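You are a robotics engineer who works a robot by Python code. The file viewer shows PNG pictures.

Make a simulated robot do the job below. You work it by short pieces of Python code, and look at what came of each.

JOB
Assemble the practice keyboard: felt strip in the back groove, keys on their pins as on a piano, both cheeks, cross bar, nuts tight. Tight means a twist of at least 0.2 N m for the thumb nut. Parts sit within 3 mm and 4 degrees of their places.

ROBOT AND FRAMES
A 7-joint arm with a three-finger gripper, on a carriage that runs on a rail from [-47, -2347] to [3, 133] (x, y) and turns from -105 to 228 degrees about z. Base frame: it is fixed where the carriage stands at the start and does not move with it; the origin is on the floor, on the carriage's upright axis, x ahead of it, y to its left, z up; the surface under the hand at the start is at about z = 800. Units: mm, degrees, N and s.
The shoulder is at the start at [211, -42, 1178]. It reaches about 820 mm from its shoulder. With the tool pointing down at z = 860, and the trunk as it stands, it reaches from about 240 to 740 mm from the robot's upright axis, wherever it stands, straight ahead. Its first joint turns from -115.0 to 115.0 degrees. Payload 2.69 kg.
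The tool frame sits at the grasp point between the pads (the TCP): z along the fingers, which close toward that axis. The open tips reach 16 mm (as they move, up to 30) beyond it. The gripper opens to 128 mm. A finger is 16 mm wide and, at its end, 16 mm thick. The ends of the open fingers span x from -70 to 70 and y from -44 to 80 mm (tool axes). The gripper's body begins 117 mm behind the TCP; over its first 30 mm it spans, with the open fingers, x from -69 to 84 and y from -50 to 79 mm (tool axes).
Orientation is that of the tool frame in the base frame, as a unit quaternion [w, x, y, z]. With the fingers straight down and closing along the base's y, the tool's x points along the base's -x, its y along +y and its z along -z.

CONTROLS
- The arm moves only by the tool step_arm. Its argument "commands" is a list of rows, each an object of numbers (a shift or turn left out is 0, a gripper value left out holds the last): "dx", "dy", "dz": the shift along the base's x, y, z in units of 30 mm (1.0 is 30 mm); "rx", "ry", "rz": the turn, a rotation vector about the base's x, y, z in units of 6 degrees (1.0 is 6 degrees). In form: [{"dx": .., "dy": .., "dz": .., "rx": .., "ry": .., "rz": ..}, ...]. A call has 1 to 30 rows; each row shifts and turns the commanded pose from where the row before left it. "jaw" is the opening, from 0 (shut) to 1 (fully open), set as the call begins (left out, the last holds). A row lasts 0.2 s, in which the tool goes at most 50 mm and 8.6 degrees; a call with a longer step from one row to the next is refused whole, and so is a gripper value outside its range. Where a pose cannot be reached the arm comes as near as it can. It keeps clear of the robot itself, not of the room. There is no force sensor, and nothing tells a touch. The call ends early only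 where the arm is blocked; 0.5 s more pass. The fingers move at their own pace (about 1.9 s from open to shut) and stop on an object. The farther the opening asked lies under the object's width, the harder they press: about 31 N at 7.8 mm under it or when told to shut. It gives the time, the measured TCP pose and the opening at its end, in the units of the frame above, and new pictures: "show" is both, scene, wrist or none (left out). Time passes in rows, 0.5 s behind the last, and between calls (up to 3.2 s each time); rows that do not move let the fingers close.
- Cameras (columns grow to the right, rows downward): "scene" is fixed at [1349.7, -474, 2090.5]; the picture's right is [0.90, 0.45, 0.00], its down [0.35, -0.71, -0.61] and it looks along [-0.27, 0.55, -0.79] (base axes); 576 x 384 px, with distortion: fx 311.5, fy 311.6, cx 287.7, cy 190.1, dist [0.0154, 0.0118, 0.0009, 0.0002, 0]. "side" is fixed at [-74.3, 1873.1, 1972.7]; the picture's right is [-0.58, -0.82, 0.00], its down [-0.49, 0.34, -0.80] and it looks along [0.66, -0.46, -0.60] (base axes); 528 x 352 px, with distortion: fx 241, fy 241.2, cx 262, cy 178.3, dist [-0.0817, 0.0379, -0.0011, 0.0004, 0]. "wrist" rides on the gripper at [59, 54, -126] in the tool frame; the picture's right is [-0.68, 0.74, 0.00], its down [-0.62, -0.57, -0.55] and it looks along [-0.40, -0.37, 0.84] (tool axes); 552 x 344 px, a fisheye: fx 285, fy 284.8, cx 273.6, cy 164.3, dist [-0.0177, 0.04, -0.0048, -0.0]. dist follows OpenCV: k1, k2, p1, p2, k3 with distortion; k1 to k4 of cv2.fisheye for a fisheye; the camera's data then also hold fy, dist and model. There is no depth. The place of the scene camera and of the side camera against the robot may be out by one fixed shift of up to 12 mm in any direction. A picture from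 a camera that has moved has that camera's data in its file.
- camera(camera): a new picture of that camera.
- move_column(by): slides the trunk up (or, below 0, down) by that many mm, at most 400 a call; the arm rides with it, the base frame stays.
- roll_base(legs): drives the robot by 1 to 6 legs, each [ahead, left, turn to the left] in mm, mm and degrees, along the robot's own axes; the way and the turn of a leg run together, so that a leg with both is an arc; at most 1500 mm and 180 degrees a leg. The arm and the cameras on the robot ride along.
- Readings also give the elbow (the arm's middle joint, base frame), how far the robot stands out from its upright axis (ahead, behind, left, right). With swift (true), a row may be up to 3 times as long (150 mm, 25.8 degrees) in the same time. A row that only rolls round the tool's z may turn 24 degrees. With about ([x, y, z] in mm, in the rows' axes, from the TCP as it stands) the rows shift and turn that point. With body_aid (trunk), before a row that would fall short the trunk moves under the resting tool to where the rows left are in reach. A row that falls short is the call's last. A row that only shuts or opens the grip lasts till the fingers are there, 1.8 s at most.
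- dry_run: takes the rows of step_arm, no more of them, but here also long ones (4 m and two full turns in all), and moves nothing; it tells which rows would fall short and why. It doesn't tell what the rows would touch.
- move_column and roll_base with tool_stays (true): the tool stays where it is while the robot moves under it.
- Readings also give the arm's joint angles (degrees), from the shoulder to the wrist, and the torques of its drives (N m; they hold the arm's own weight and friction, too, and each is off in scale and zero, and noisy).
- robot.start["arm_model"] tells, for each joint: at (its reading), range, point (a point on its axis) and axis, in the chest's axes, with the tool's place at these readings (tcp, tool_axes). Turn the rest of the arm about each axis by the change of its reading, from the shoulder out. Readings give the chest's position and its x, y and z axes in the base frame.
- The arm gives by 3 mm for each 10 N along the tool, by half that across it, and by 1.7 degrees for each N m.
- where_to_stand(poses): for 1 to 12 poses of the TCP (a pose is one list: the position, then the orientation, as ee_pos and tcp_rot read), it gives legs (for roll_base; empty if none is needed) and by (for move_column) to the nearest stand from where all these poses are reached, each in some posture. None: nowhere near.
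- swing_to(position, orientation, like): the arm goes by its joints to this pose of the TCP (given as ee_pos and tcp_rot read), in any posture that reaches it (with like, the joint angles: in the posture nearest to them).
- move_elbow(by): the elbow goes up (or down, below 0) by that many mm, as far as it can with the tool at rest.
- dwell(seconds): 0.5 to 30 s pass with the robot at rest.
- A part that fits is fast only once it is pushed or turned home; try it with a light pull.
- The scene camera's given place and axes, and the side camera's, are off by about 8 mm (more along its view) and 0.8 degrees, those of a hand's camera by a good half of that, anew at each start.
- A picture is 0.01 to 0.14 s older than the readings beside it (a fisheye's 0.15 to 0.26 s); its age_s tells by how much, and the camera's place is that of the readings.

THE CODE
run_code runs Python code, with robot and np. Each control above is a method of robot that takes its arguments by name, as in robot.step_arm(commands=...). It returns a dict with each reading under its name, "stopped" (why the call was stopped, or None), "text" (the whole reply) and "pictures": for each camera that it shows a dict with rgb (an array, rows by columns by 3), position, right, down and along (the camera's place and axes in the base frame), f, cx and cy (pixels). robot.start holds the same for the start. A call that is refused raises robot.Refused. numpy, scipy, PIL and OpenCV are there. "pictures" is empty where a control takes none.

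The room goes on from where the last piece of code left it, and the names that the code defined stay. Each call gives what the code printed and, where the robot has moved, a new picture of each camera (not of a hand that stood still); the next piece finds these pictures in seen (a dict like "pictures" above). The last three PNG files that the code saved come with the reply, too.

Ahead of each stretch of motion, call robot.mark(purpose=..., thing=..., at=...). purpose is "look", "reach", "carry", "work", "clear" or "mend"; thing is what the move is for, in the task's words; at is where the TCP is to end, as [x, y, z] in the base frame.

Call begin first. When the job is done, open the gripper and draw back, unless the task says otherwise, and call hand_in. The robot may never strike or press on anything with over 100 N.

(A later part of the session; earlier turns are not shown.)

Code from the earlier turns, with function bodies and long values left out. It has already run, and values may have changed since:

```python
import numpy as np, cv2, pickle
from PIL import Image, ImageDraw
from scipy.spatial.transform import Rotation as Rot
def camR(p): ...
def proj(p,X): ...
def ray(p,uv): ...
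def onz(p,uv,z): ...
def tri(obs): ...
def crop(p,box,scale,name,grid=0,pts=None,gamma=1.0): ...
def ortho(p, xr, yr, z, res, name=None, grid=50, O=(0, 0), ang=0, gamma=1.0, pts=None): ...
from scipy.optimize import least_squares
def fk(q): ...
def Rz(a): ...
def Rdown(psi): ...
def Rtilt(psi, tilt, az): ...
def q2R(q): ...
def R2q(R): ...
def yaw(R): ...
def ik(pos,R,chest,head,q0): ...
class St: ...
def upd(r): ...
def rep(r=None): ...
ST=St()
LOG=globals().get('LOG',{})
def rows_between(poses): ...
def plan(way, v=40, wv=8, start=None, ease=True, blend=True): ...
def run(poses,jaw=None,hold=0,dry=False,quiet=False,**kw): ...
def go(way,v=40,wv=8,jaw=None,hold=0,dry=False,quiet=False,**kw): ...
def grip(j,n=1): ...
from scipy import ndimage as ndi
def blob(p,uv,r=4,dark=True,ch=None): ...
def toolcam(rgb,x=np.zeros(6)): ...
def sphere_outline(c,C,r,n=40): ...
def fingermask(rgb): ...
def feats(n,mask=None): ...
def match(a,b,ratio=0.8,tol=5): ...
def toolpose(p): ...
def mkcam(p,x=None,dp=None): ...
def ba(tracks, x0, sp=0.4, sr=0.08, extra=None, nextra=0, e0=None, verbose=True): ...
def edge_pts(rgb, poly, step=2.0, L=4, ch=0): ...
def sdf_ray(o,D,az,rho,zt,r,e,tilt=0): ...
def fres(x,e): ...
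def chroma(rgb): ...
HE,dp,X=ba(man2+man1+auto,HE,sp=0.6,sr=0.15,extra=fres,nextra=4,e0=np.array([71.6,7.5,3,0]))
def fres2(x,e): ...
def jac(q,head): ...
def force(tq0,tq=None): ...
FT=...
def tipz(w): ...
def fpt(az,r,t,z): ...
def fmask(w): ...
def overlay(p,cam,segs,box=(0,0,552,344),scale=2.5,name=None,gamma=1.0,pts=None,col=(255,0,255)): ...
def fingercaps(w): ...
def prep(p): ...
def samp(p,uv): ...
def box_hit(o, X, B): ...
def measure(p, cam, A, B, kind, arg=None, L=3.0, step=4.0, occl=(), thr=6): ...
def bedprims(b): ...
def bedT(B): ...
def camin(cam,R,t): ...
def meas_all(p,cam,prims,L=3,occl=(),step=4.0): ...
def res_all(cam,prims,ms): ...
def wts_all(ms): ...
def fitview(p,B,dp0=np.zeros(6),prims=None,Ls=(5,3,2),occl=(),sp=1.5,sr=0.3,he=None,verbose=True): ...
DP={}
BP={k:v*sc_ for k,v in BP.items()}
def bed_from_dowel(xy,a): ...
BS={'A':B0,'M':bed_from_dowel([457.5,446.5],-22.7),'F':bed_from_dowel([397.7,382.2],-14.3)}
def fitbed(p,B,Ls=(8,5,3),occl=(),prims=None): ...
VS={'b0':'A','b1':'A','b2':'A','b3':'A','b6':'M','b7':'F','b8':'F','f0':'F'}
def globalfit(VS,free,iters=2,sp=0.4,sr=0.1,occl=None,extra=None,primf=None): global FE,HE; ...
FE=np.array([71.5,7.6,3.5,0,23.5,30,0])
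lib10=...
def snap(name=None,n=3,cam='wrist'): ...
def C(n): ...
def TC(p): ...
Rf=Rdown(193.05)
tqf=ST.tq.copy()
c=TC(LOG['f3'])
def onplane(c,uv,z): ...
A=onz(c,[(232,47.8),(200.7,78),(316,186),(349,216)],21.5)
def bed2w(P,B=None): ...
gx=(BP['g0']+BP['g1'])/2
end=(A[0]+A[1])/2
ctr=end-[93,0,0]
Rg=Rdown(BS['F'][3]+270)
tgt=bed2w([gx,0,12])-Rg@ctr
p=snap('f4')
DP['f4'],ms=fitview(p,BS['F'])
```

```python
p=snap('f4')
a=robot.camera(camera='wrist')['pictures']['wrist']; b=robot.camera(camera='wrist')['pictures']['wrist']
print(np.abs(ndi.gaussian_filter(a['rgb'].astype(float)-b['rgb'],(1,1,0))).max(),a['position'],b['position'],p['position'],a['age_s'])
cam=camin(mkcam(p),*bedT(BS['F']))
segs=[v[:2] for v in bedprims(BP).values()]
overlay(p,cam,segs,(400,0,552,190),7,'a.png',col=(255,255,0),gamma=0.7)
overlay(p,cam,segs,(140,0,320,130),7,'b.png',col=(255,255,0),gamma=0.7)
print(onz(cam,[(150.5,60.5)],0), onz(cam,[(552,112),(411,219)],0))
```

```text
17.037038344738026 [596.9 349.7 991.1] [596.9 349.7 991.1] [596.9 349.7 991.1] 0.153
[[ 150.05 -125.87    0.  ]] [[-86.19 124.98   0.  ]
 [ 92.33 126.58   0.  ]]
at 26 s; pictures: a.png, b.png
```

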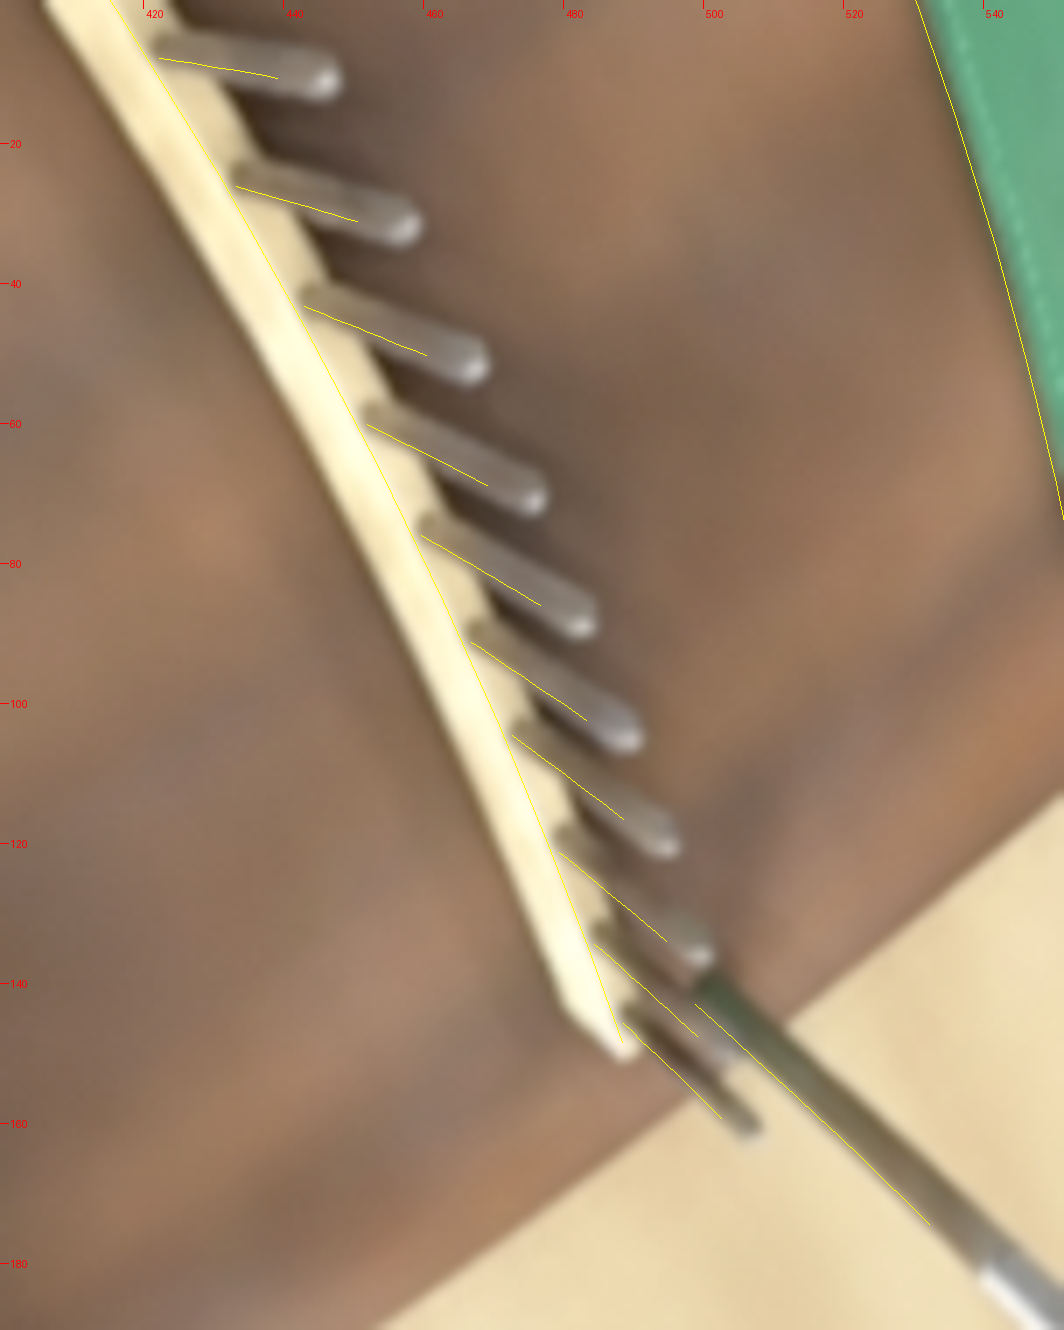

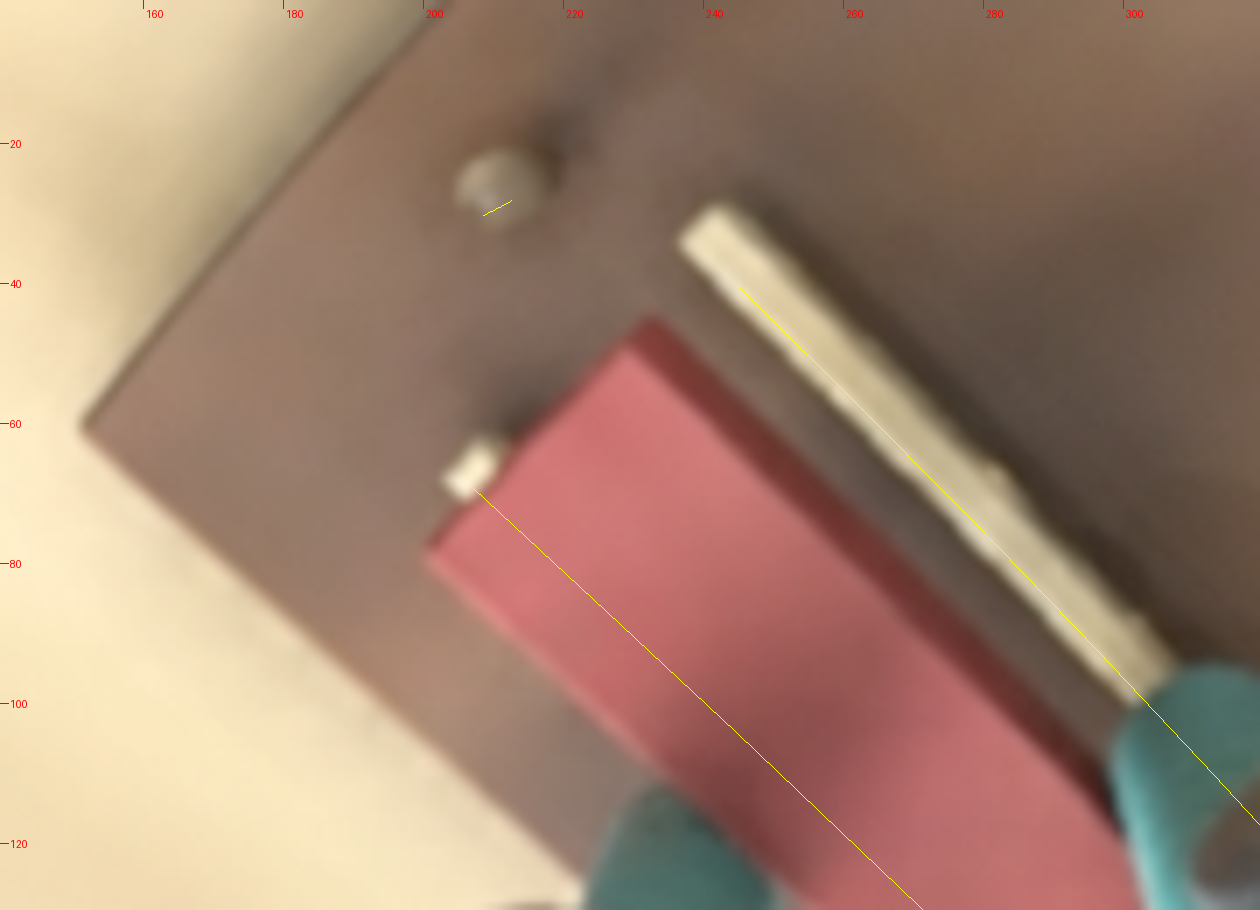

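```python
lib11=r'''
def snap(name=None,n=4,cam='wrist'):
    robot.camera(camera=cam)
    ims=[robot.camera(camera=cam)['pictures'][cam] for i in range(n)]
    p=dict(ims[-1]); p['rgb']=np.mean([i['rgb'] for i in ims],0).round().astype(np.uint8)
    p['tcp']=ST.p.copy(); p['R']=ST.R.copy(); p['w']=ST.w; p['q']=ST.q.copy(); p['base']=ST.r['robot x, y, heading']; p['tq']=ST.tq.copy()
    if name:
        LOG[name]=p; pickle.dump(p,open('pic_%s.pkl'%name,'wb'))
    return p
LUM=(.58,.58,.58); DARK=(-.58,-.58,-.58); GRN=(-.7,.7,0)
def rect_edges(P,name,x0,x1,y0,y1,z,col,o,faronly=False,m=1.5):
    for k,A,B,ins,far in (('F',(x0,y0+m,z),(x0,y1-m,z),(1,0,0),o[0]>x0),('B',(x1,y0+m,z),(x1,y1-m,z),(-1,0,0),o[0]<x1),
                          ('N',(x0+m*.5,y0,z),(x1-m*.5,y0,z),(0,1,0),o[1]>y0),('X',(x0+m*.5,y1,z),(x1-m*.5,y1,z),(0,-1,0),o[1]<y1)):
        if far or (faronly is False) or (faronly is not True and k in faronly): P[name+k]=(A,B,'edge',(ins,col))
def bedprims(b,o):
    P={}
    rect_edges(P,'g',b['gx0'],b['gx1'],-b['gy'],b['gy'],b['hf'],GRN,o)
    rect_edges(P,'pl',b['px0'],b['px1'],-b['py'],b['py'],0,DARK,o,True,4)
    rect_edges(P,'rail',-b['rw'],b['rw'],-b['ry'],b['ry'],b['hr'],LUM,o,'FN')
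    if o[0]>b['rw']+25: P['railBb']=((b['rw'],-b['ry']+2,0),(b['rw'],b['ry']-2,0),'edge',((-1,0,1),LUM))
    for g in ('g0','g1'): rect_edges(P,g,b[g]-b['gw'],b[g]+b['gw'],-b['ry'],b['ry'],b['hg'],LUM,o,'FN')
    for i in range(8):
        y=(3.5-i)*b['pitch']; P['W%d'%i]=((b['xw'],y,5.5),(b['xw'],y,16),'pin',1.6)
    for i in range(5):
        y=b['yb%d'%i]; P['B%d'%i]=((b['xb'],y,5.5),(b['xb'],y,16),'pin',1.6)
    for i in range(13):
        y=b['y%d'%i]; P['P%d'%i]=((0,y,20),(0,y,39),'pin',1.6)
    for s,n in ((-1,'N'),(1,'X')):
        P['stud'+n]=((b['sx'],s*b['sy'],2),(b['sx'],s*b['sy'],50),'pin',2.8)
        P['d0'+n]=((b['dx0'],s*b['sy'],2),(b['dx0'],s*b['sy'],13),'pin',3)
        P['d1'+n]=((b['dx1'],s*b['sy'],2),(b['dx1'],s*b['sy'],13),'pin',3)
    return P
def gn(f,x0,it=5,c=2.0,eps=1e-3):
    x=np.array(x0,float)
    for k in range(it):
        a,pr=f(x); w=1/np.sqrt(1+(a/c)**2); r=np.r_[a*w,pr]; J=[]
        for j in range(len(x)):
            xx=x.copy(); xx[j]+=eps; a2,p2=f(xx); J.append((np.r_[a2*w,p2]-r)/eps)
        J=np.array(J).T; Cv=np.linalg.inv(J.T@J+1e-8*np.eye(len(x))); x-=Cv@J.T@r
    return x,Cv
OCC={}; EXP={}
def viewprims(b,n,o):
    P=bedprims(b,o)
    if n in EXP: P=EXP[n](P,b,o)
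    return P
def fitview(n,B=None,dp0=None,Ls=(4,2.5,2),sp=1.3,sr=0.15,verbose=True):
    p=prep(LOG[n]); B=BS['F'] if B is None else B; d=np.zeros(6) if dp0 is None else dp0.copy()
    prims=viewprims(BP,n,camin(mkcam(p),*bedT(B))['position'])
    for L in Ls:
        cam=camin(mkcam(p,None,d),*bedT(B)); ms=meas_all(p,cam,prims,L,OCC.get(n,())); w=wts_all(ms)
        d,Cv=gn(lambda d:(res_all(camin(mkcam(p,None,d),*bedT(B)),prims,ms)*w/0.35,np.r_[d[:3]/sp,d[3:]/sr]),d,c=max(1.5,L))
    e=res_all(camin(mkcam(p,None,d),*bedT(B)),prims,ms); DP[n]=d; p['ms']=ms; p['prims']=prims; p['B']=B.copy()
    if verbose: print(n,'dp',d,'sd',np.sqrt(np.diag(Cv))[:3],'n',len(e),'mad',np.median(np.abs(e)).round(2))
    return d
def showfit(n,box=(0,0,552,344),scale=2.6,name='a.png',gamma=1.0,extra=()):
    p=LOG[n]; cam=camin(C(n),*bedT(p['B']))
    return overlay(p,cam,[v[:2] for k,v in p['prims'].items() if k in p['ms']]+list(extra),box,scale,name,gamma,pts=np.vstack([m[:,1:3] for m in p['ms'].values()]),col=(255,255,0))
def globalfit(VS,free,iters=2,sp=0.7,sr=0.1):
    global HE,FE
    vs=list(VS); ss=sorted(set(VS.values()))
    OO={n:camin(C(n),*bedT(BS[VS[n]]))['position'] for n in vs}
    for it in range(iters):
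        MS={n:meas_all(prep(LOG[n]),camin(C(n),*bedT(BS[VS[n]])),viewprims(BP,n,OO[n]),2,OCC.get(n,())) for n in vs}; WS={n:wts_all(MS[n]) for n in vs}
        b0_=np.array([BP[k] for k in free])
        x0=np.r_[HE,FE,BS[ss[0]][2],np.concatenate([BS[s][[0,1,3]] for s in ss]),np.concatenate([DP[n] for n in vs]),b0_]
        def un(x):
            he=x[:6]; fe=x[6:13]; z=x[13]; i=14
            Bs={s:np.array([x[i+3*j],x[i+3*j+1],z,x[i+3*j+2]]) for j,s in enumerate(ss)}; i+=3*len(ss)
            ds={n:x[i+6*j:i+6*j+6] for j,n in enumerate(vs)}; i+=6*len(vs)
            b=dict(BP); b.update(zip(free,x[i:])); return he,fe,Bs,ds,b
        cache={}
        def f(x):
            he,fe,Bs,ds,b=un(x); key=tuple(x[:13])
            if key not in cache: cache[key]=fres2(he,fe)*0.35
            out=[]
            for n in vs:
                kk=(n,)+tuple(he)+tuple(ds[n])+tuple(Bs[VS[n]])+tuple(x[len(x)-len(free):])
                if kk not in cache: cache[kk]=res_all(camin(mkcam(LOG[n],he,ds[n]),*bedT(Bs[VS[n]])),viewprims(b,n,OO[n]),MS[n])*WS[n]/0.35
                out.append(cache[kk])
            return np.concatenate(out+[cache[key]]),np.concatenate([he[:3]/4,he[3:]/.6,[(fe[2]-3.5)/1]]+[np.r_[ds[n][:3]/sp,ds[n][3:]/sr] for n in vs]+[(x[len(x)-len(free):]-b0_)/1.5])
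        x,Cv=gn(f,x0,3)
        HE,FE,Bs,ds,b=un(x); BS.update(Bs); DP.update(ds); BP.update(b)
    sd=np.sqrt(np.diag(Cv))
    print('HE',HE,sd[:6],'FE',FE); print({k:v.round(2).tolist() for k,v in Bs.items()},'sd z',sd[13].round(2))
    for n in vs: print(n,DP[n])
    print(' '.join('%s %.2f(%.2f)'%(k,BP[k],s) for k,s in zip(free,sd[len(x)-len(free):])))
'''
open('lib11.py','w').write(lib11); exec(lib11)
BP.update(rw=3.0,gw=2.2,ry=95.,px1=151.5,px0=-187.5,py=125.)
def toolbox(p,lo,hi,B,d=None):
    c=mkcam(p,None,d); R,t=bedT(B); return (R.T@c['RT'],R.T@(c['T']-t),lo,hi)
OCC['f4']=[toolbox(LOG['f4'],(-132,-8,20),(60,20,35),BS['F'])]
VS.update(f2='F',f4='F')
for n,s_ in VS.items(): fitview(n,BS[s_])
free=list(BP)
globalfit(VS,free,3)
fitview('f4',dp0=DP['f4'],sp=0.7,sr=0.1); showfit('f4')
```

```text
b0 dp [-0.79 -0.03 -0.85  0.19 -0.3   0.01] sd [0.2  0.21 0.24] n 374 mad 0.27
b1 dp [0.16 0.66 0.37 0.15 0.01 0.12] sd [0.13 0.15 0.27] n 251 mad 0.21
b2 dp [-0.2  -0.58  0.46 -0.02  0.02 -0.01] sd [0.13 0.11 0.25] n 220 mad 0.19
b3 dp [ 0.27 -0.34 -0.57  0.05 -0.05  0.06] sd [0.14 0.1  0.31] n 199 mad 0.12
b6 dp [-0.12 -0.11  0.52  0.1  -0.09  0.  ] sd [0.15 0.1  0.32] n 200 mad 0.1
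b7 dp [ 0.41 -0.68 -0.29  0.17 -0.1   0.1 ] sd [0.15 0.12 0.32] n 208 mad 0.19
b8 dp [-0.    0.48 -0.97  0.12 -0.03 -0.1 ] sd [0.12 0.12 0.25] n 235 mad 0.2
f0 dp [-0.58  0.13 -0.05  0.05 -0.01  0.03] sd [0.24 0.17 0.38] n 249 mad 0.28
f2 dp [-0.45 -1.98 -0.28  0.1   0.23  0.17] sd [0.38 0.27 0.45] n 156 mad 0.3
f4 dp [ 1.35  0.03 -1.13  0.23 -0.1   0.08] sd [0.07 0.1  0.13] n 268 mad 0.33
HE [ 1.53 -2.5   0.93  0.35  0.48  0.08] [0.45 0.41 1.17 0.05 0.06 0.06] FE [70.66  7.62  3.18  0.58 23.24 31.07  0.82]
{'A': [704.99, 531.99, 811.43, -29.28], 'F': [558.29, 453.96, 811.43, -13.81], 'M': [625.61, 495.47, 811.43, -21.76]} sd z 1.22
b0 [-1.05  0.29  0.28  0.01 -0.21 -0.1 ]
b1 [ 0.36  0.64  0.27  0.08 -0.    0.09]
b2 [ 0.13 -0.57  0.49 -0.07  0.02 -0.03]
b3 [ 0.56 -0.37 -0.33 -0.02 -0.01  0.05]
b6 [-0.    0.    0.66  0.03 -0.06  0.  ]
b7 [ 0.47 -0.57  0.05  0.06 -0.05  0.09]
b8 [ 0.09  0.61 -0.68  0.02  0.01 -0.12]
f0 [-0.69  0.81  0.03  0.05 -0.    0.07]
f2 [-0.58 -0.36 -0.41 -0.04  0.16 -0.01]
f4 [ 0.72 -0.49 -0.37  0.01  0.11  0.06]
xw -154.82(0.29) pitch 23.66(0.06) xb -107.67(0.26) hf 4.31(0.18) gx0 -169.94(0.32) gx1 -91.48(0.18) gy 94.55(0.20) hr 14.07(0.19) ry 94.15(0.24) g0 95.82(0.23) g1 125.88(0.29) hg 5.46(0.12) sx -16.96(0.10) sy 107.51(0.22) dx0 -137.06(0.28) dx1 102.99(0.53) px0 -188.01(0.39) px1 151.82(0.38) py 125.14(0.31) yb0 74.29(0.43) yb1 43.89(0.35) yb2 3.41(0.26) yb3 -23.59(0.24) yb4 -50.66(0.24) y0 86.86(0.48) y1 73.97(0.58) y2 60.10(0.64) y3 43.86(0.41) y4 30.37(0.29) y5 16.68(0.23) y6 3.33(0.20) y7 -10.11(0.19) y8 -23.73(0.15) y9 -37.05(0.18) y10 -50.41(0.22) y11 -63.82(0.20) y12 -82.35(0.19) rw 2.46(0.04) gw 2.80(0.03)
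f4 dp [ 0.74 -0.5  -0.36  0.01  0.12  0.07] sd [0.07 0.09 0.12] n 269 mad 0.21
at 26 s; pictures: a.png
```

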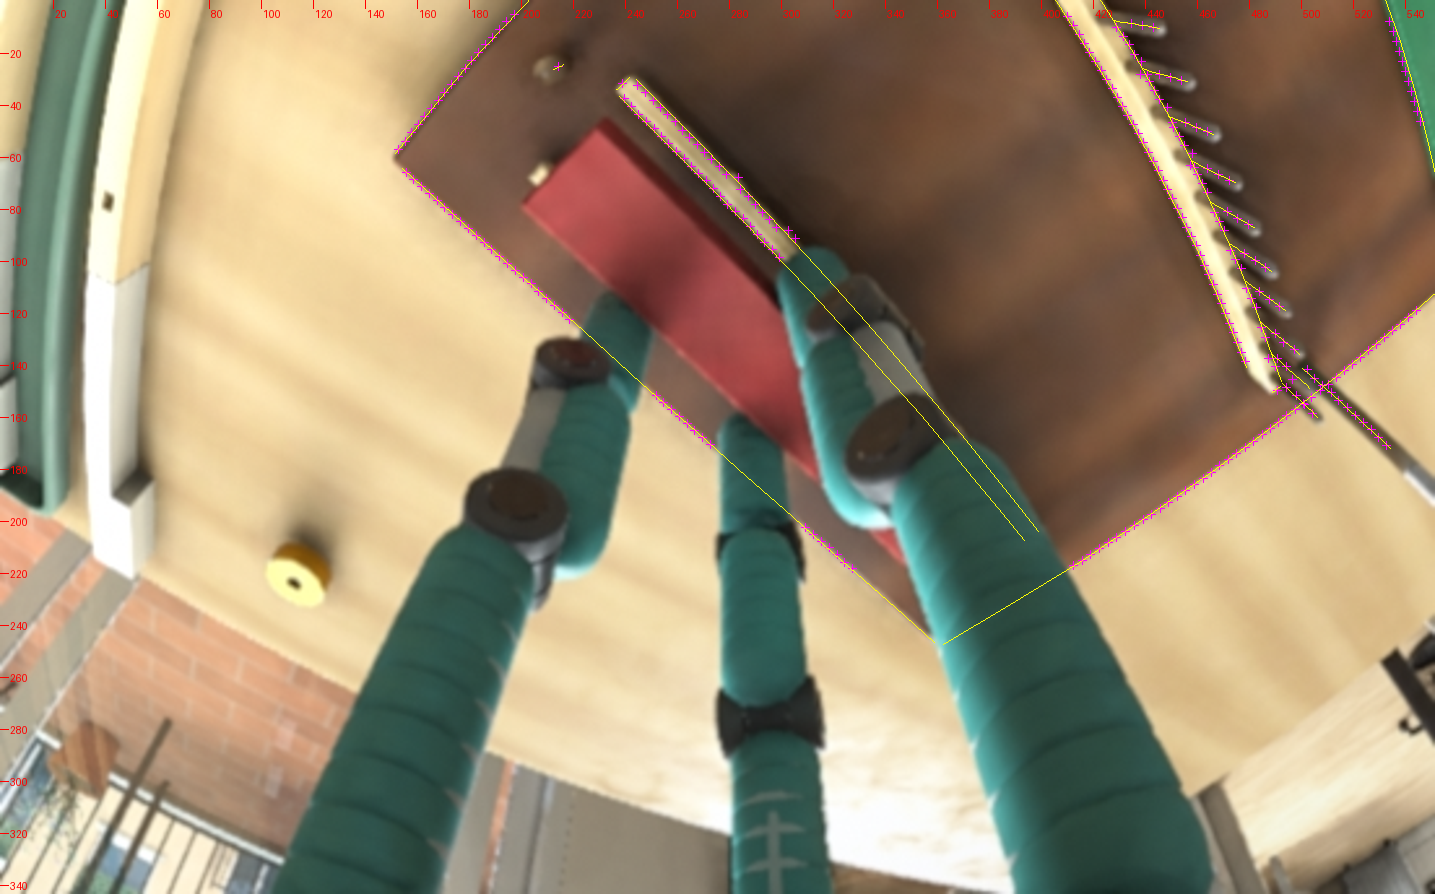

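```python
lib12=r'''
def T2(R,t): M=np.eye(4); M[:3,:3]=R; M[:3,3]=t; return M
def pose6(x): return Rot.from_euler('ZYX',[x[5],x[4],x[3]],degrees=True).as_matrix(),np.array(x[:3],float)
FLIP=np.diag([1.,-1,-1])
def toolin(n):
    # tool pose in the bed frame, from a fitted view
    c=C(n); R,t=bedT(LOG[n]['B']); return T2(R.T@c['RT'],R.T@(c['T']-t))
def shift_to(n,Mtool_bed):
    # target pose in the robot's readings that brings the tool from its seen pose to Mtool_bed
    R,t=bedT(LOG[n]['B']); M=toolin(n)
    return ST.p+R@(Mtool_bed[:3,3]-M[:3,3]), R@Mtool_bed[:3,:3]@M[:3,:3].T@R.T@ST.R
def desc(M):
    e=Rot.from_matrix(M[:3,:3]).as_euler('ZYX',degrees=True); return 'xyz %s yaw %.2f pitch %.2f roll %.2f'%(M[:3,3].round(2),*e)
'''
T2pts=T2
open('lib12.py','w').write(lib12); exec(lib12)
RED=(.75,-.5,-.25)
def feltprims(w,L=186.5):
    return {'a':((-L/2+1,-w/2+1.5,0),(-L/2+1,w/2-1.5,0),'edge',((1,0,0),RED)),'b':((-L/2+3,w/2,0),(L/2-3,w/2,0),'edge',((0,-1,0),RED)),'c':((-L/2+3,-w/2,0),(L/2-3,-w/2,0),'edge',((0,1,0),(.7,.3,.3)))}
p=prep(LOG['f4']); c=TC(p)
A=onz(c,[(229.2,49),(200.3,78)],21.5); print(A)
# felt frame: x along the strip (to the bed's +Y), z up
Rft=np.array([[-1,0,0],[0,1,0],[0,0,-1.]])
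def feltM(x): return T2(Rz(x[2])@Rft,[x[0],x[1],21.5])
def fp(w): 
    P=feltprims(w); P['a']=((-93.25,-w/2+1.5,0),(-93.25,w/2-1.5,0),'edge',((1,0,0),RED)); P['b'],P['c']=(P['b'][0],P['b'][1],'edge',((0,-1,0),(.7,.3,.3))),(P['c'][0],P['c'][1],'edge',((0,1,0),RED)); return P
x=np.array([-36,6,0,24.])
for L in (3,2):
    M=feltM(x); ms=meas_all(p,camin(c,M[:3,:3],M[:3,3]),fp(x[3]),L); w=wts_all(ms)
    def f(x): M=feltM(x); return res_all(camin(c,M[:3,:3],M[:3,3]),fp(x[3]),ms)*w/.35,np.zeros(0)
    x,Cv=gn(f,x)
print(x,np.sqrt(np.diag(Cv)),{k:len(v) for k,v in ms.items()})
MF=feltM(x); print(desc(toolin('f4')@MF),'groove',(BP['g0']+BP['g1'])/2)
cam=camin(C('f4'),*bedT(BS['F']))
print('rail ends',onz(cam,[(236.3,34),(241.3,29),(202.7,68),(207.5,63)],5))
overlay(p,camin(c,MF[:3,:3],MF[:3,3]),[v[:2] for v in fp(x[3]).values()],(180,15,360,220),6,'a.png',pts=np.vstack([m[:,1:3] for m in ms.values()]),col=(255,255,0))
```

```text
[[57.41 16.47 21.5 ]
 [57.56 -6.19 21.5 ]]
[-35.59   5.1   -0.27  23.53] [0.1  0.19 0.17 0.13] {'a': 9, 'b': 22, 'c': 22}
xyz [113.07   1.68  31.77] yaw 90.08 pitch 0.15 roll 0.03 groove 110.85293017220677
rail ends [[ 98.16 -94.37   5.  ]
 [ 93.84 -94.46   5.  ]
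 [128.66 -94.4    5.  ]
 [124.05 -94.37   5.  ]]
at 26 s; pictures: a.png
```

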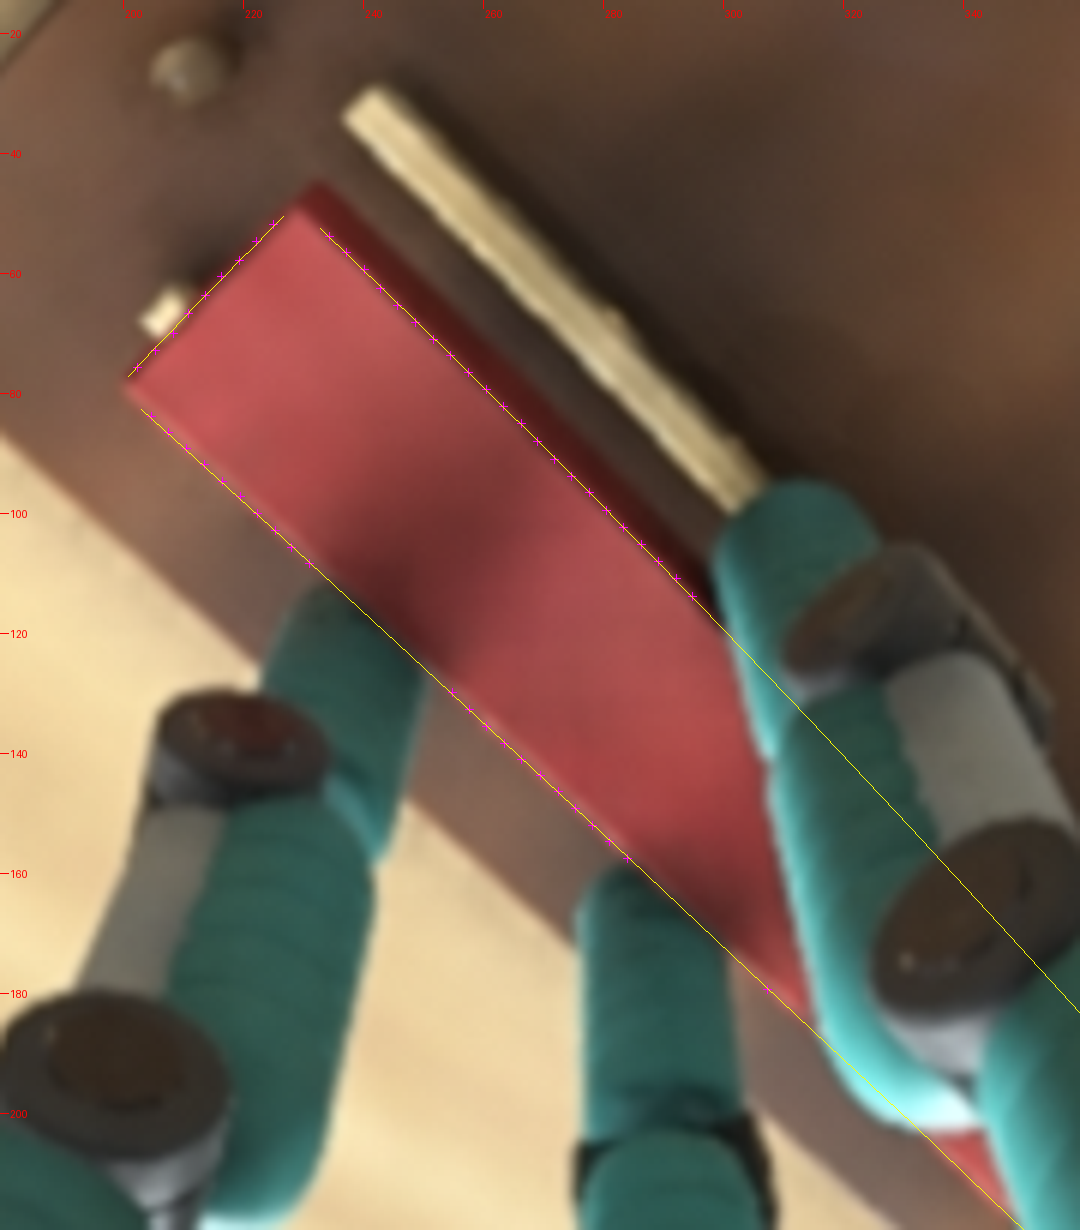

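```python
Md=T2(Rz(90),[111.1,0,15.5])@np.linalg.inv(MF)
pt,Rt=shift_to('f4',Md); print(pt-ST.p)
tqf=ST.tq.copy()
go([(pt+[0,0,8],Rt),(pt,Rt)],v=6,hold=1); print(force(tqf))
p=snap('f5'); OCC['f5']=[toolbox(p,(-132,-8,20),(60,20,35),BS['F'])]; fitview('f5',dp0=DP['f4'])
print(desc(toolin('f5')@MF))
showfit('f5',(150,0,400,230),5)
```

```text
[ -2.39  -1.21 -16.36]
t 27.5 p [660.0, 392.1, 851.3] yaw 256.03 z-axis [ 0.23 -0.11] w 36.8 stop None
   q [10.4, -2.8, 61.6, 55.8, -20.7, 73.6, -74.7] tq [-0.95, 1.41, -17.2, -5.17, 0.01, 0.19, -0.13] base [2.4, 130.3, 29.0] chest z 1100.3
   err [-3.11 -0.59  2.56] [-0.15 -0.09  0.08]
[-1.43 -0.41 -2.43]
f5 dp [-0.71 -0.22  0.04  0.16  0.29  0.17] sd [0.07 0.09 0.12] n 250 mad 0.2
xyz [110.86  -0.77  17.97] yaw 90.13 pitch -0.08 roll -0.00
at 28 s; pictures: scene, wrist, side, a.png
```

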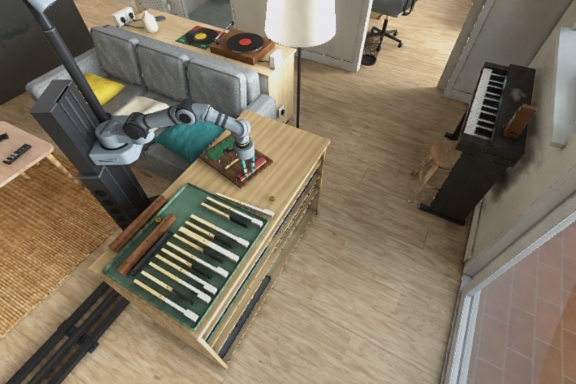

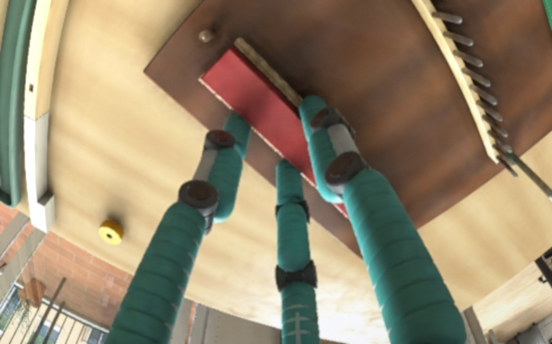

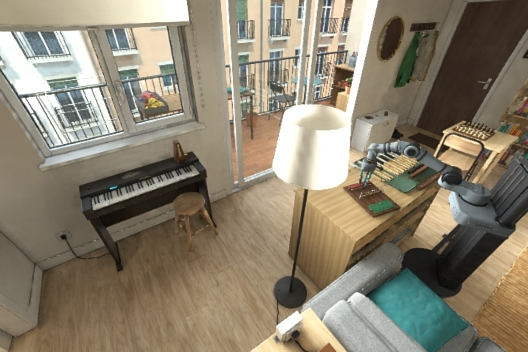

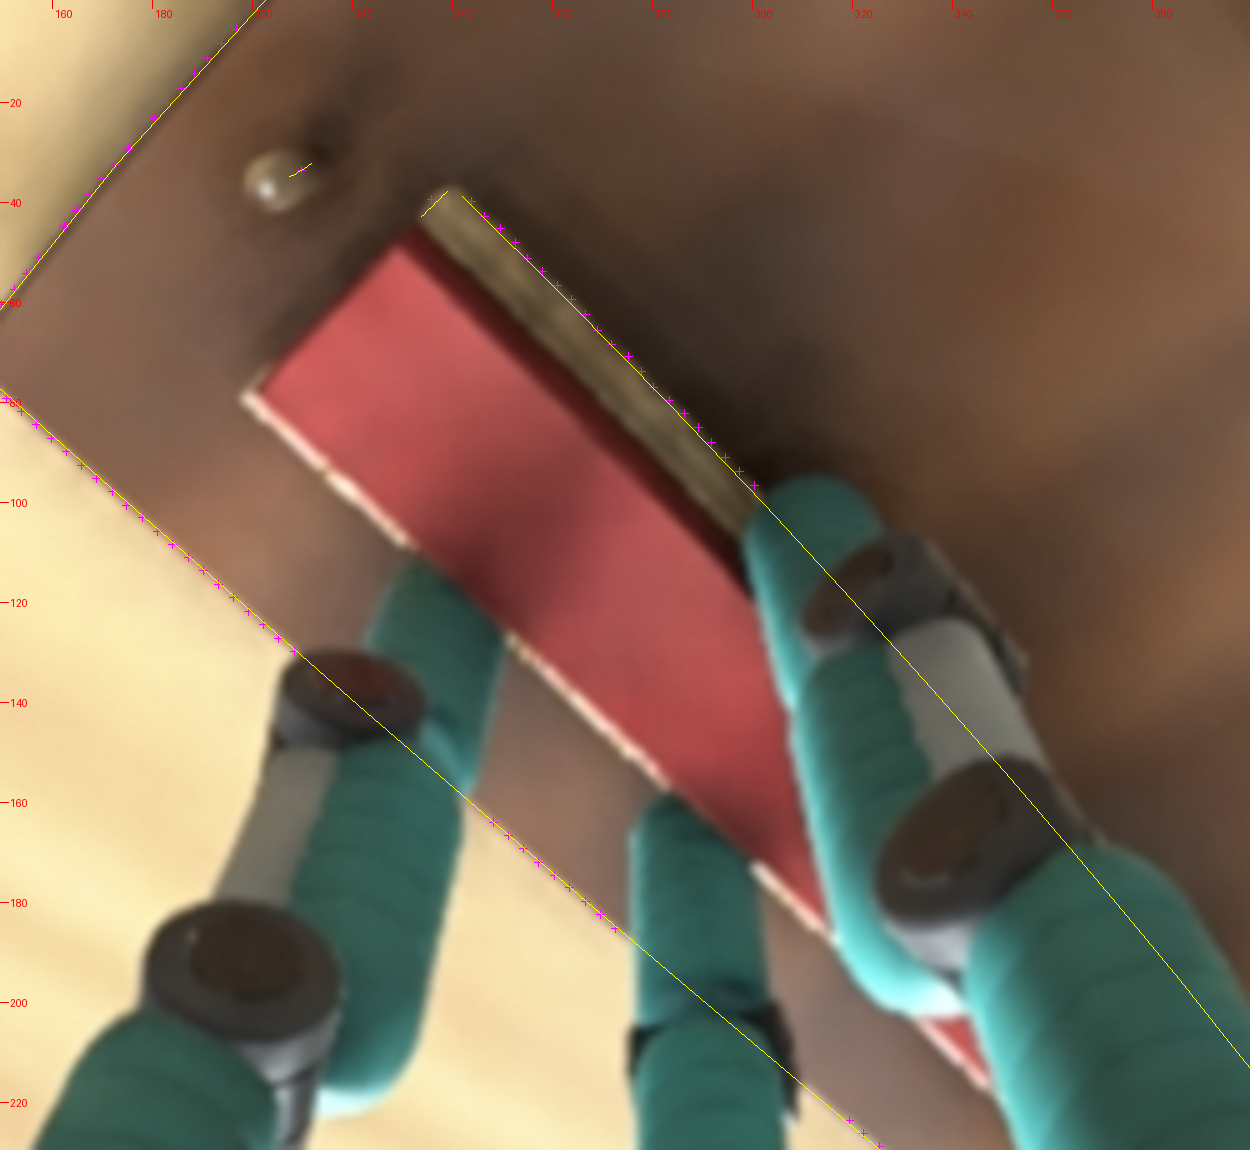

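```python
ims=[crop(LOG[n],(190,25,290,115),7,None,10,gamma=0.6) for n in ('f4','f5')]
Image.fromarray(np.hstack([np.array(i) for i in ims])).save('a.png')
c=TC(LOG['f4'])
def vert_drop(c,top,bot,z):
    P=onz(c,top,z); r=least_squares(lambda h:proj(c,P+[0,0,h[0]])-bot,[10]); return r.x,r.fun
print(vert_drop(c,(229.2,49),(232.7,44.3),21.5))
for n in ('f4','f5'): print(mkcam(LOG[n])['T'],LOG[n]['tcp'],C(n)['T'])
cam=camin(C('f5'),*bedT(BS['F']))
print('rail ends',onz(cam,[(233,42.3),(239.5,36.5),(197.3,78.7)],5.3))
```

```text
(array([13.97]), array([0.31, 0.27]))
[664.13 393.38 865.15] [665.5 393.9 865.1] [664.87 392.88 864.79]
[662.84 391.16 850.81] [660.  392.1 851.3] [662.13 390.94 850.84]
rail ends [[ 98.03 -94.69   5.3 ]
 [ 93.11 -94.49   5.3 ]
 [128.52 -94.72   5.3 ]]
at 28 s; pictures: a.png
```

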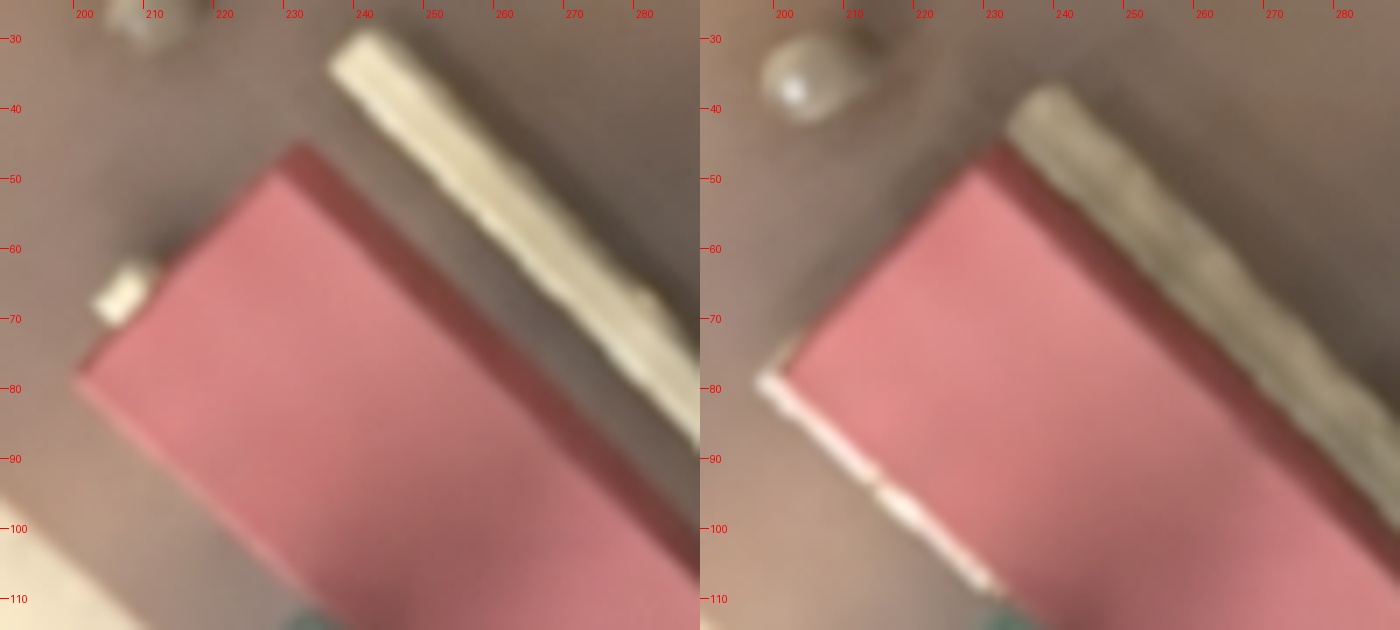

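```python
zb=34.0
def toolortho(p,xr,yr,z,res):
    c=TC(p); xs=np.arange(xr[0],xr[1],1/res); ys=np.arange(yr[0],yr[1],1/res); X,Y=np.meshgrid(xs,ys)
    uv=proj(c,np.stack([X,Y,np.full_like(X,z)],-1)); return samp(prep(p),uv),xs,ys
out=[]
for n in ('f3','f4','f5'):
    im,xs,ys=toolortho(LOG[n],(-110,70),(-25,30),zb,7); out.append(np.clip(im,0,255))
    for xa,xb in ((40,54),(15,30)):
        pr=im[:,(xs>xa)&(xs<xb)].mean(1); g=np.linalg.norm(np.gradient(pr,axis=0),axis=1)*7
        pk=[(round(ys[i],2),int(g[i])) for i in range(1,len(g)-1) if g[i]>g[i-1] and g[i]>=g[i+1] and g[i]>12]
        print(n,xa,[(float(a),b) for a,b in pk])
Image.fromarray((255*(np.vstack(out)/255)**0.6).astype(np.uint8)).save('a.png')
```

```text
f3 40 [(-16.14, 18), (-11.43, 16), (14.14, 58), (17.0, 53), (20.43, 18)]
f3 15 [(-11.57, 31), (14.29, 54), (17.0, 25), (20.57, 21), (21.86, 14)]
f4 40 [(-24.57, 79), (-12.14, 37), (-10.71, 23), (13.43, 87), (17.0, 41), (20.86, 14), (22.14, 200), (23.57, 50), (26.43, 117)]
f4 15 [(-24.57, 28), (-11.86, 25), (13.57, 56), (17.0, 22), (22.29, 192), (23.71, 43), (26.57, 104)]
f5 40 [(-13.0, 161), (-11.14, 138), (13.43, 94), (16.0, 14), (17.29, 72), (20.0, 23), (23.14, 63)]
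f5 15 [(-11.86, 27), (13.57, 57), (16.0, 12), (17.29, 65), (20.0, 22), (23.29, 63)]
at 28 s; pictures: a.png
```

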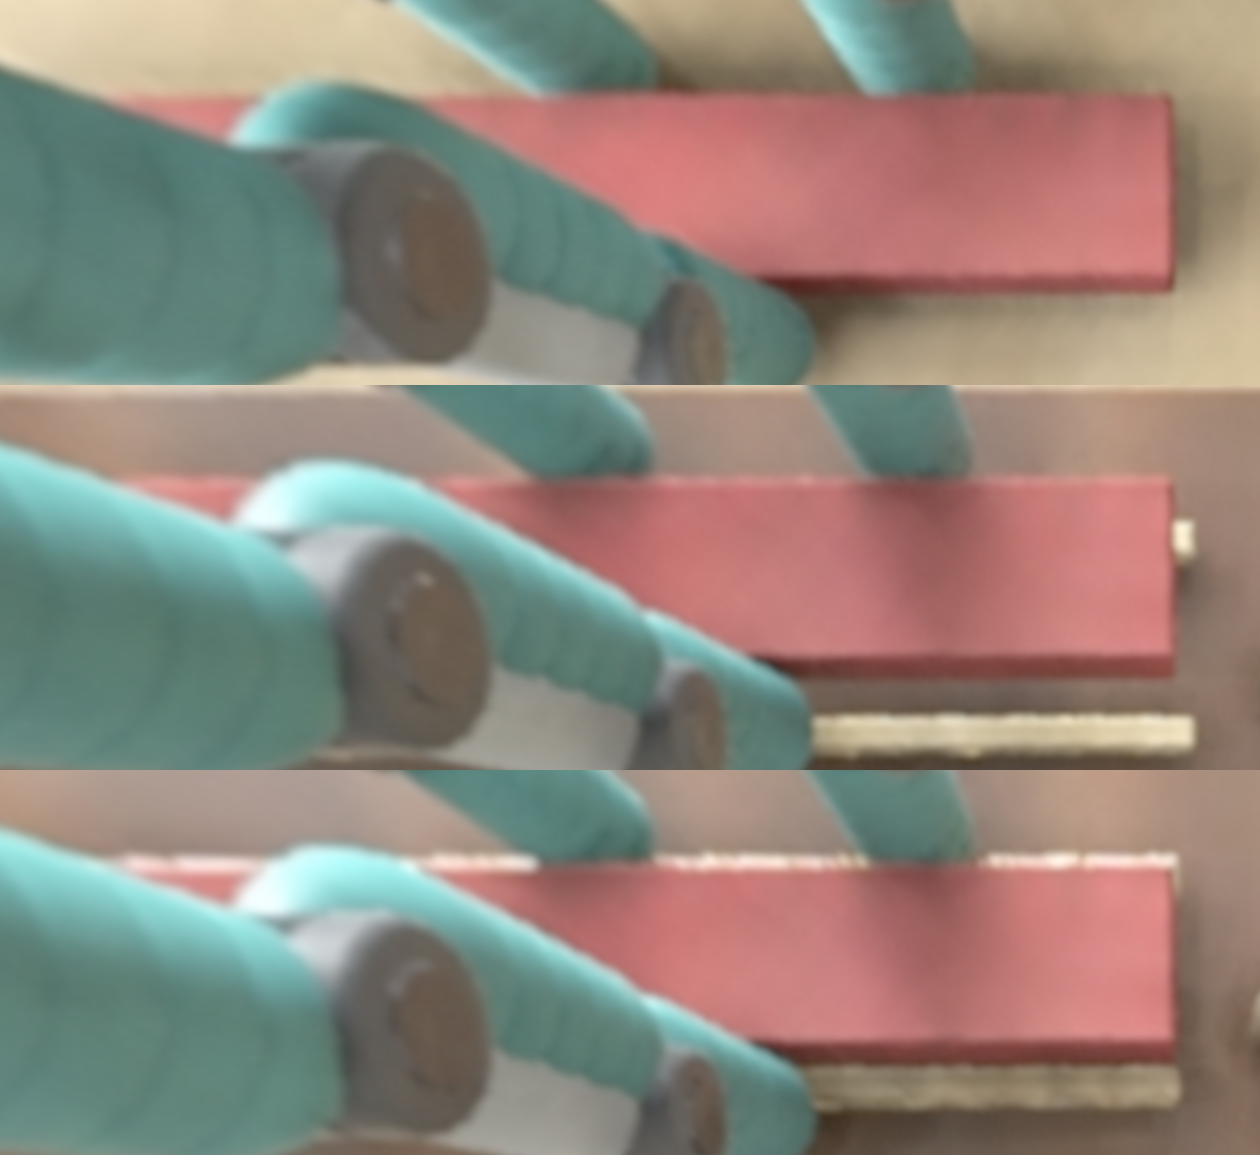

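```python
def bedvec(v): return bedT(BS['F'])[0]@np.asarray(v,float)
go([(ST.p+bedvec([1.2,0.3,0]),ST.R)],v=2,hold=1); print(force(tqf))
p=snap('f6'); OCC['f6']=[toolbox(p,(-132,-8,20),(60,20,35),BS['F'])]; fitview('f6',dp0=DP['f4'])
print(desc(toolin('f6')@MF))
out=[]
for n in ('f5','f6'):
    im,xs,ys=toolortho(LOG[n],(-110,70),(-25,30),zb,7); out.append(np.clip(im,0,255))
Image.fromarray((255*(np.vstack(out)/255)**0.6).astype(np.uint8)).save('a.png')
```

```text
t 28.0 p [660.1, 392.0, 851.3] yaw 256.03 z-axis [ 0.16 -0.02] w 36.8 stop None
   q [10.4, -2.7, 61.9, 55.2, -20.8, 74.1, -75.0] tq [-0.38, 2.09, -16.78, -5.19, -0.28, -0.19, -0.1] base [2.4, 130.3, 29.0] chest z 1100.2
   err [-1.14 -0.1   0.  ] [0.09 0.07 0.  ]
[-0.03 -1.   -4.02]
f6 dp [-0.41 -0.72 -1.19  0.13  0.18  0.13] sd [0.07 0.09 0.12] n 244 mad 0.21
xyz [110.86  -0.85  17.93] yaw 90.17 pitch -0.09 roll 0.04
at 28 s; pictures: scene, wrist, side, a.png
```

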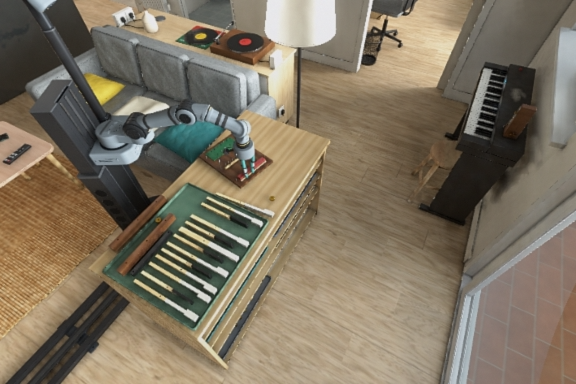

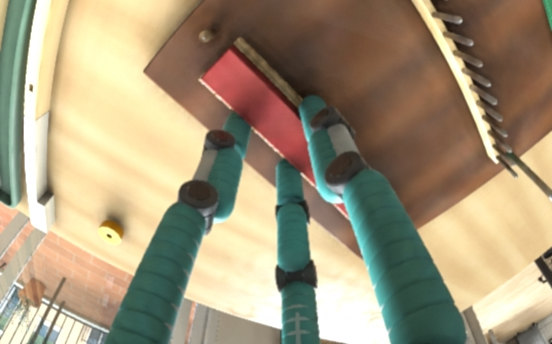

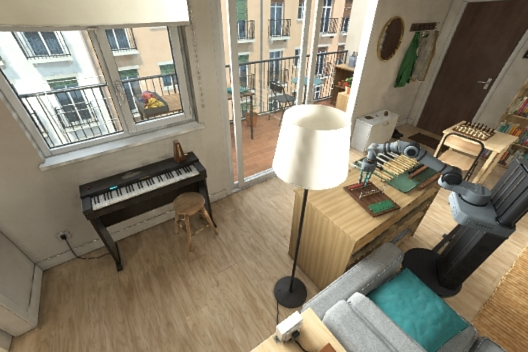

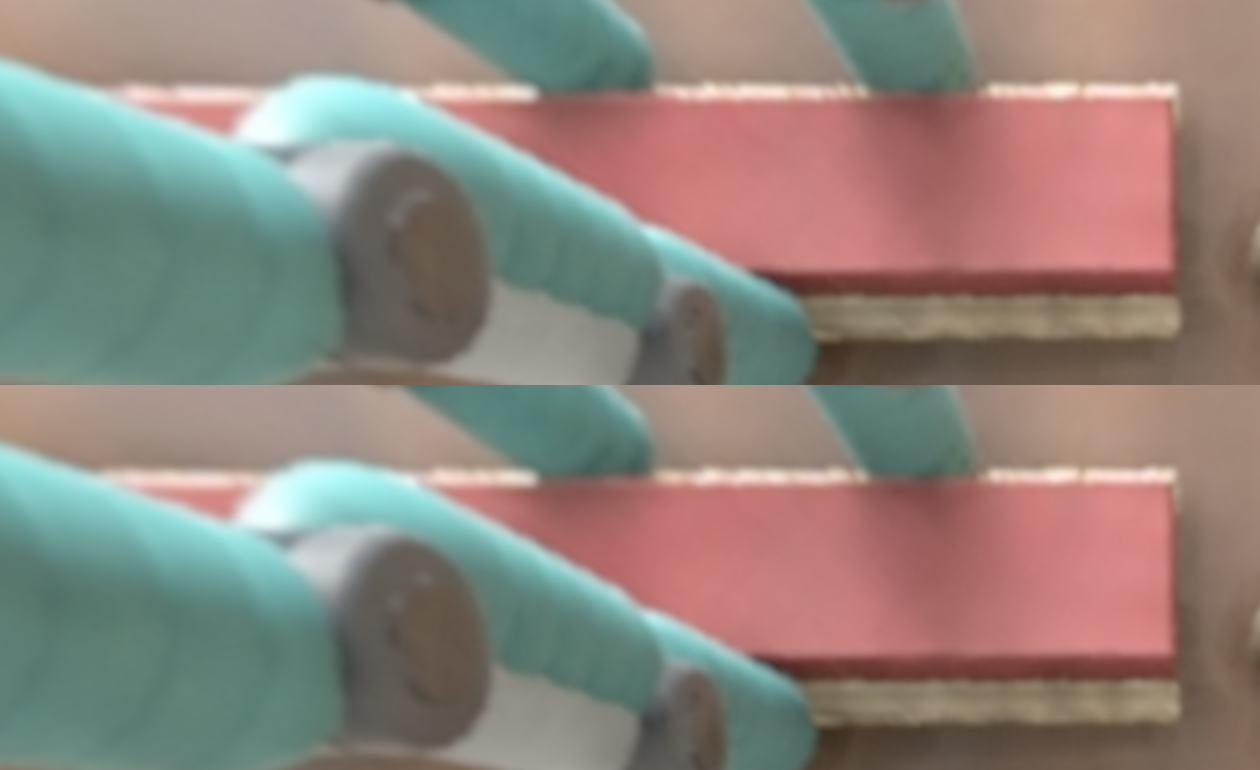

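```python
for n in ('f0','f2'):
    cam=camin(C(n),*bedT(BS['F'])); p=prep(LOG[n])
    zs=np.arange(-25,6,.2); xs=np.arange(-90,40,1.); X,Z=np.meshgrid(xs,zs)
    uv=proj(cam,np.stack([X,np.full_like(X,-BP['py']),Z],-1)); pr=samp(p,uv).mean(1); g=np.gradient(pr.sum(1))*5
    print(n,cam['position'],[(float(round(zs[i],1)),int(g[i])) for i in range(1,len(g)-1) if abs(g[i])>abs(g[i-1]) and abs(g[i])>=abs(g[i+1]) and abs(g[i])>3])
cam=camin(C('b0'),*bedT(BS['A'])); p=prep(LOG['b0']); xs=np.arange(-90,60,1.); X,Z=np.meshgrid(xs,zs)
uv=proj(cam,np.stack([X,np.full_like(X,-BP['py']),Z],-1)); pr=samp(p,uv).mean(1); g=np.gradient(pr.sum(1))*5
print('b0',[(float(round(zs[i],1)),int(g[i])) for i in range(1,len(g)-1) if abs(g[i])>abs(g[i-1]) and abs(g[i])>=abs(g[i+1]) and abs(g[i])>3])
for k,d in FT.items(): print(k,tri([(C(v),uv) for v,uv in d.items()])[0]-[0,0,BS['F'][2]])
crop(LOG['f2'],(400,0,480,260),5,'a.png',10,gamma=0.6)
crop(LOG['f6'],(215,85,335,190),10,'b.png',10,gamma=0.6)
```

```text
f0 [-132.03 -192.09  199.01] [(-23.4, -5), (-11.8, -5), (4.4, 18)]
f2 [ -95.77 -201.7   143.7 ] [(-18.2, -12), (-11.4, -20), (-4.4, 5), (3.4, 45)]
b0 [(-11.4, -4), (4.2, 16)]
Atop [555.49 266.98  -4.28]
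Btop [551.23 286.71  -6.42]
Bbot [550.92 287.58 -18.02]
Ctop [367.17 249.48  -1.65]
Cbot [366.73 248.77 -14.13]
at 28 s; pictures: a.png, b.png
```

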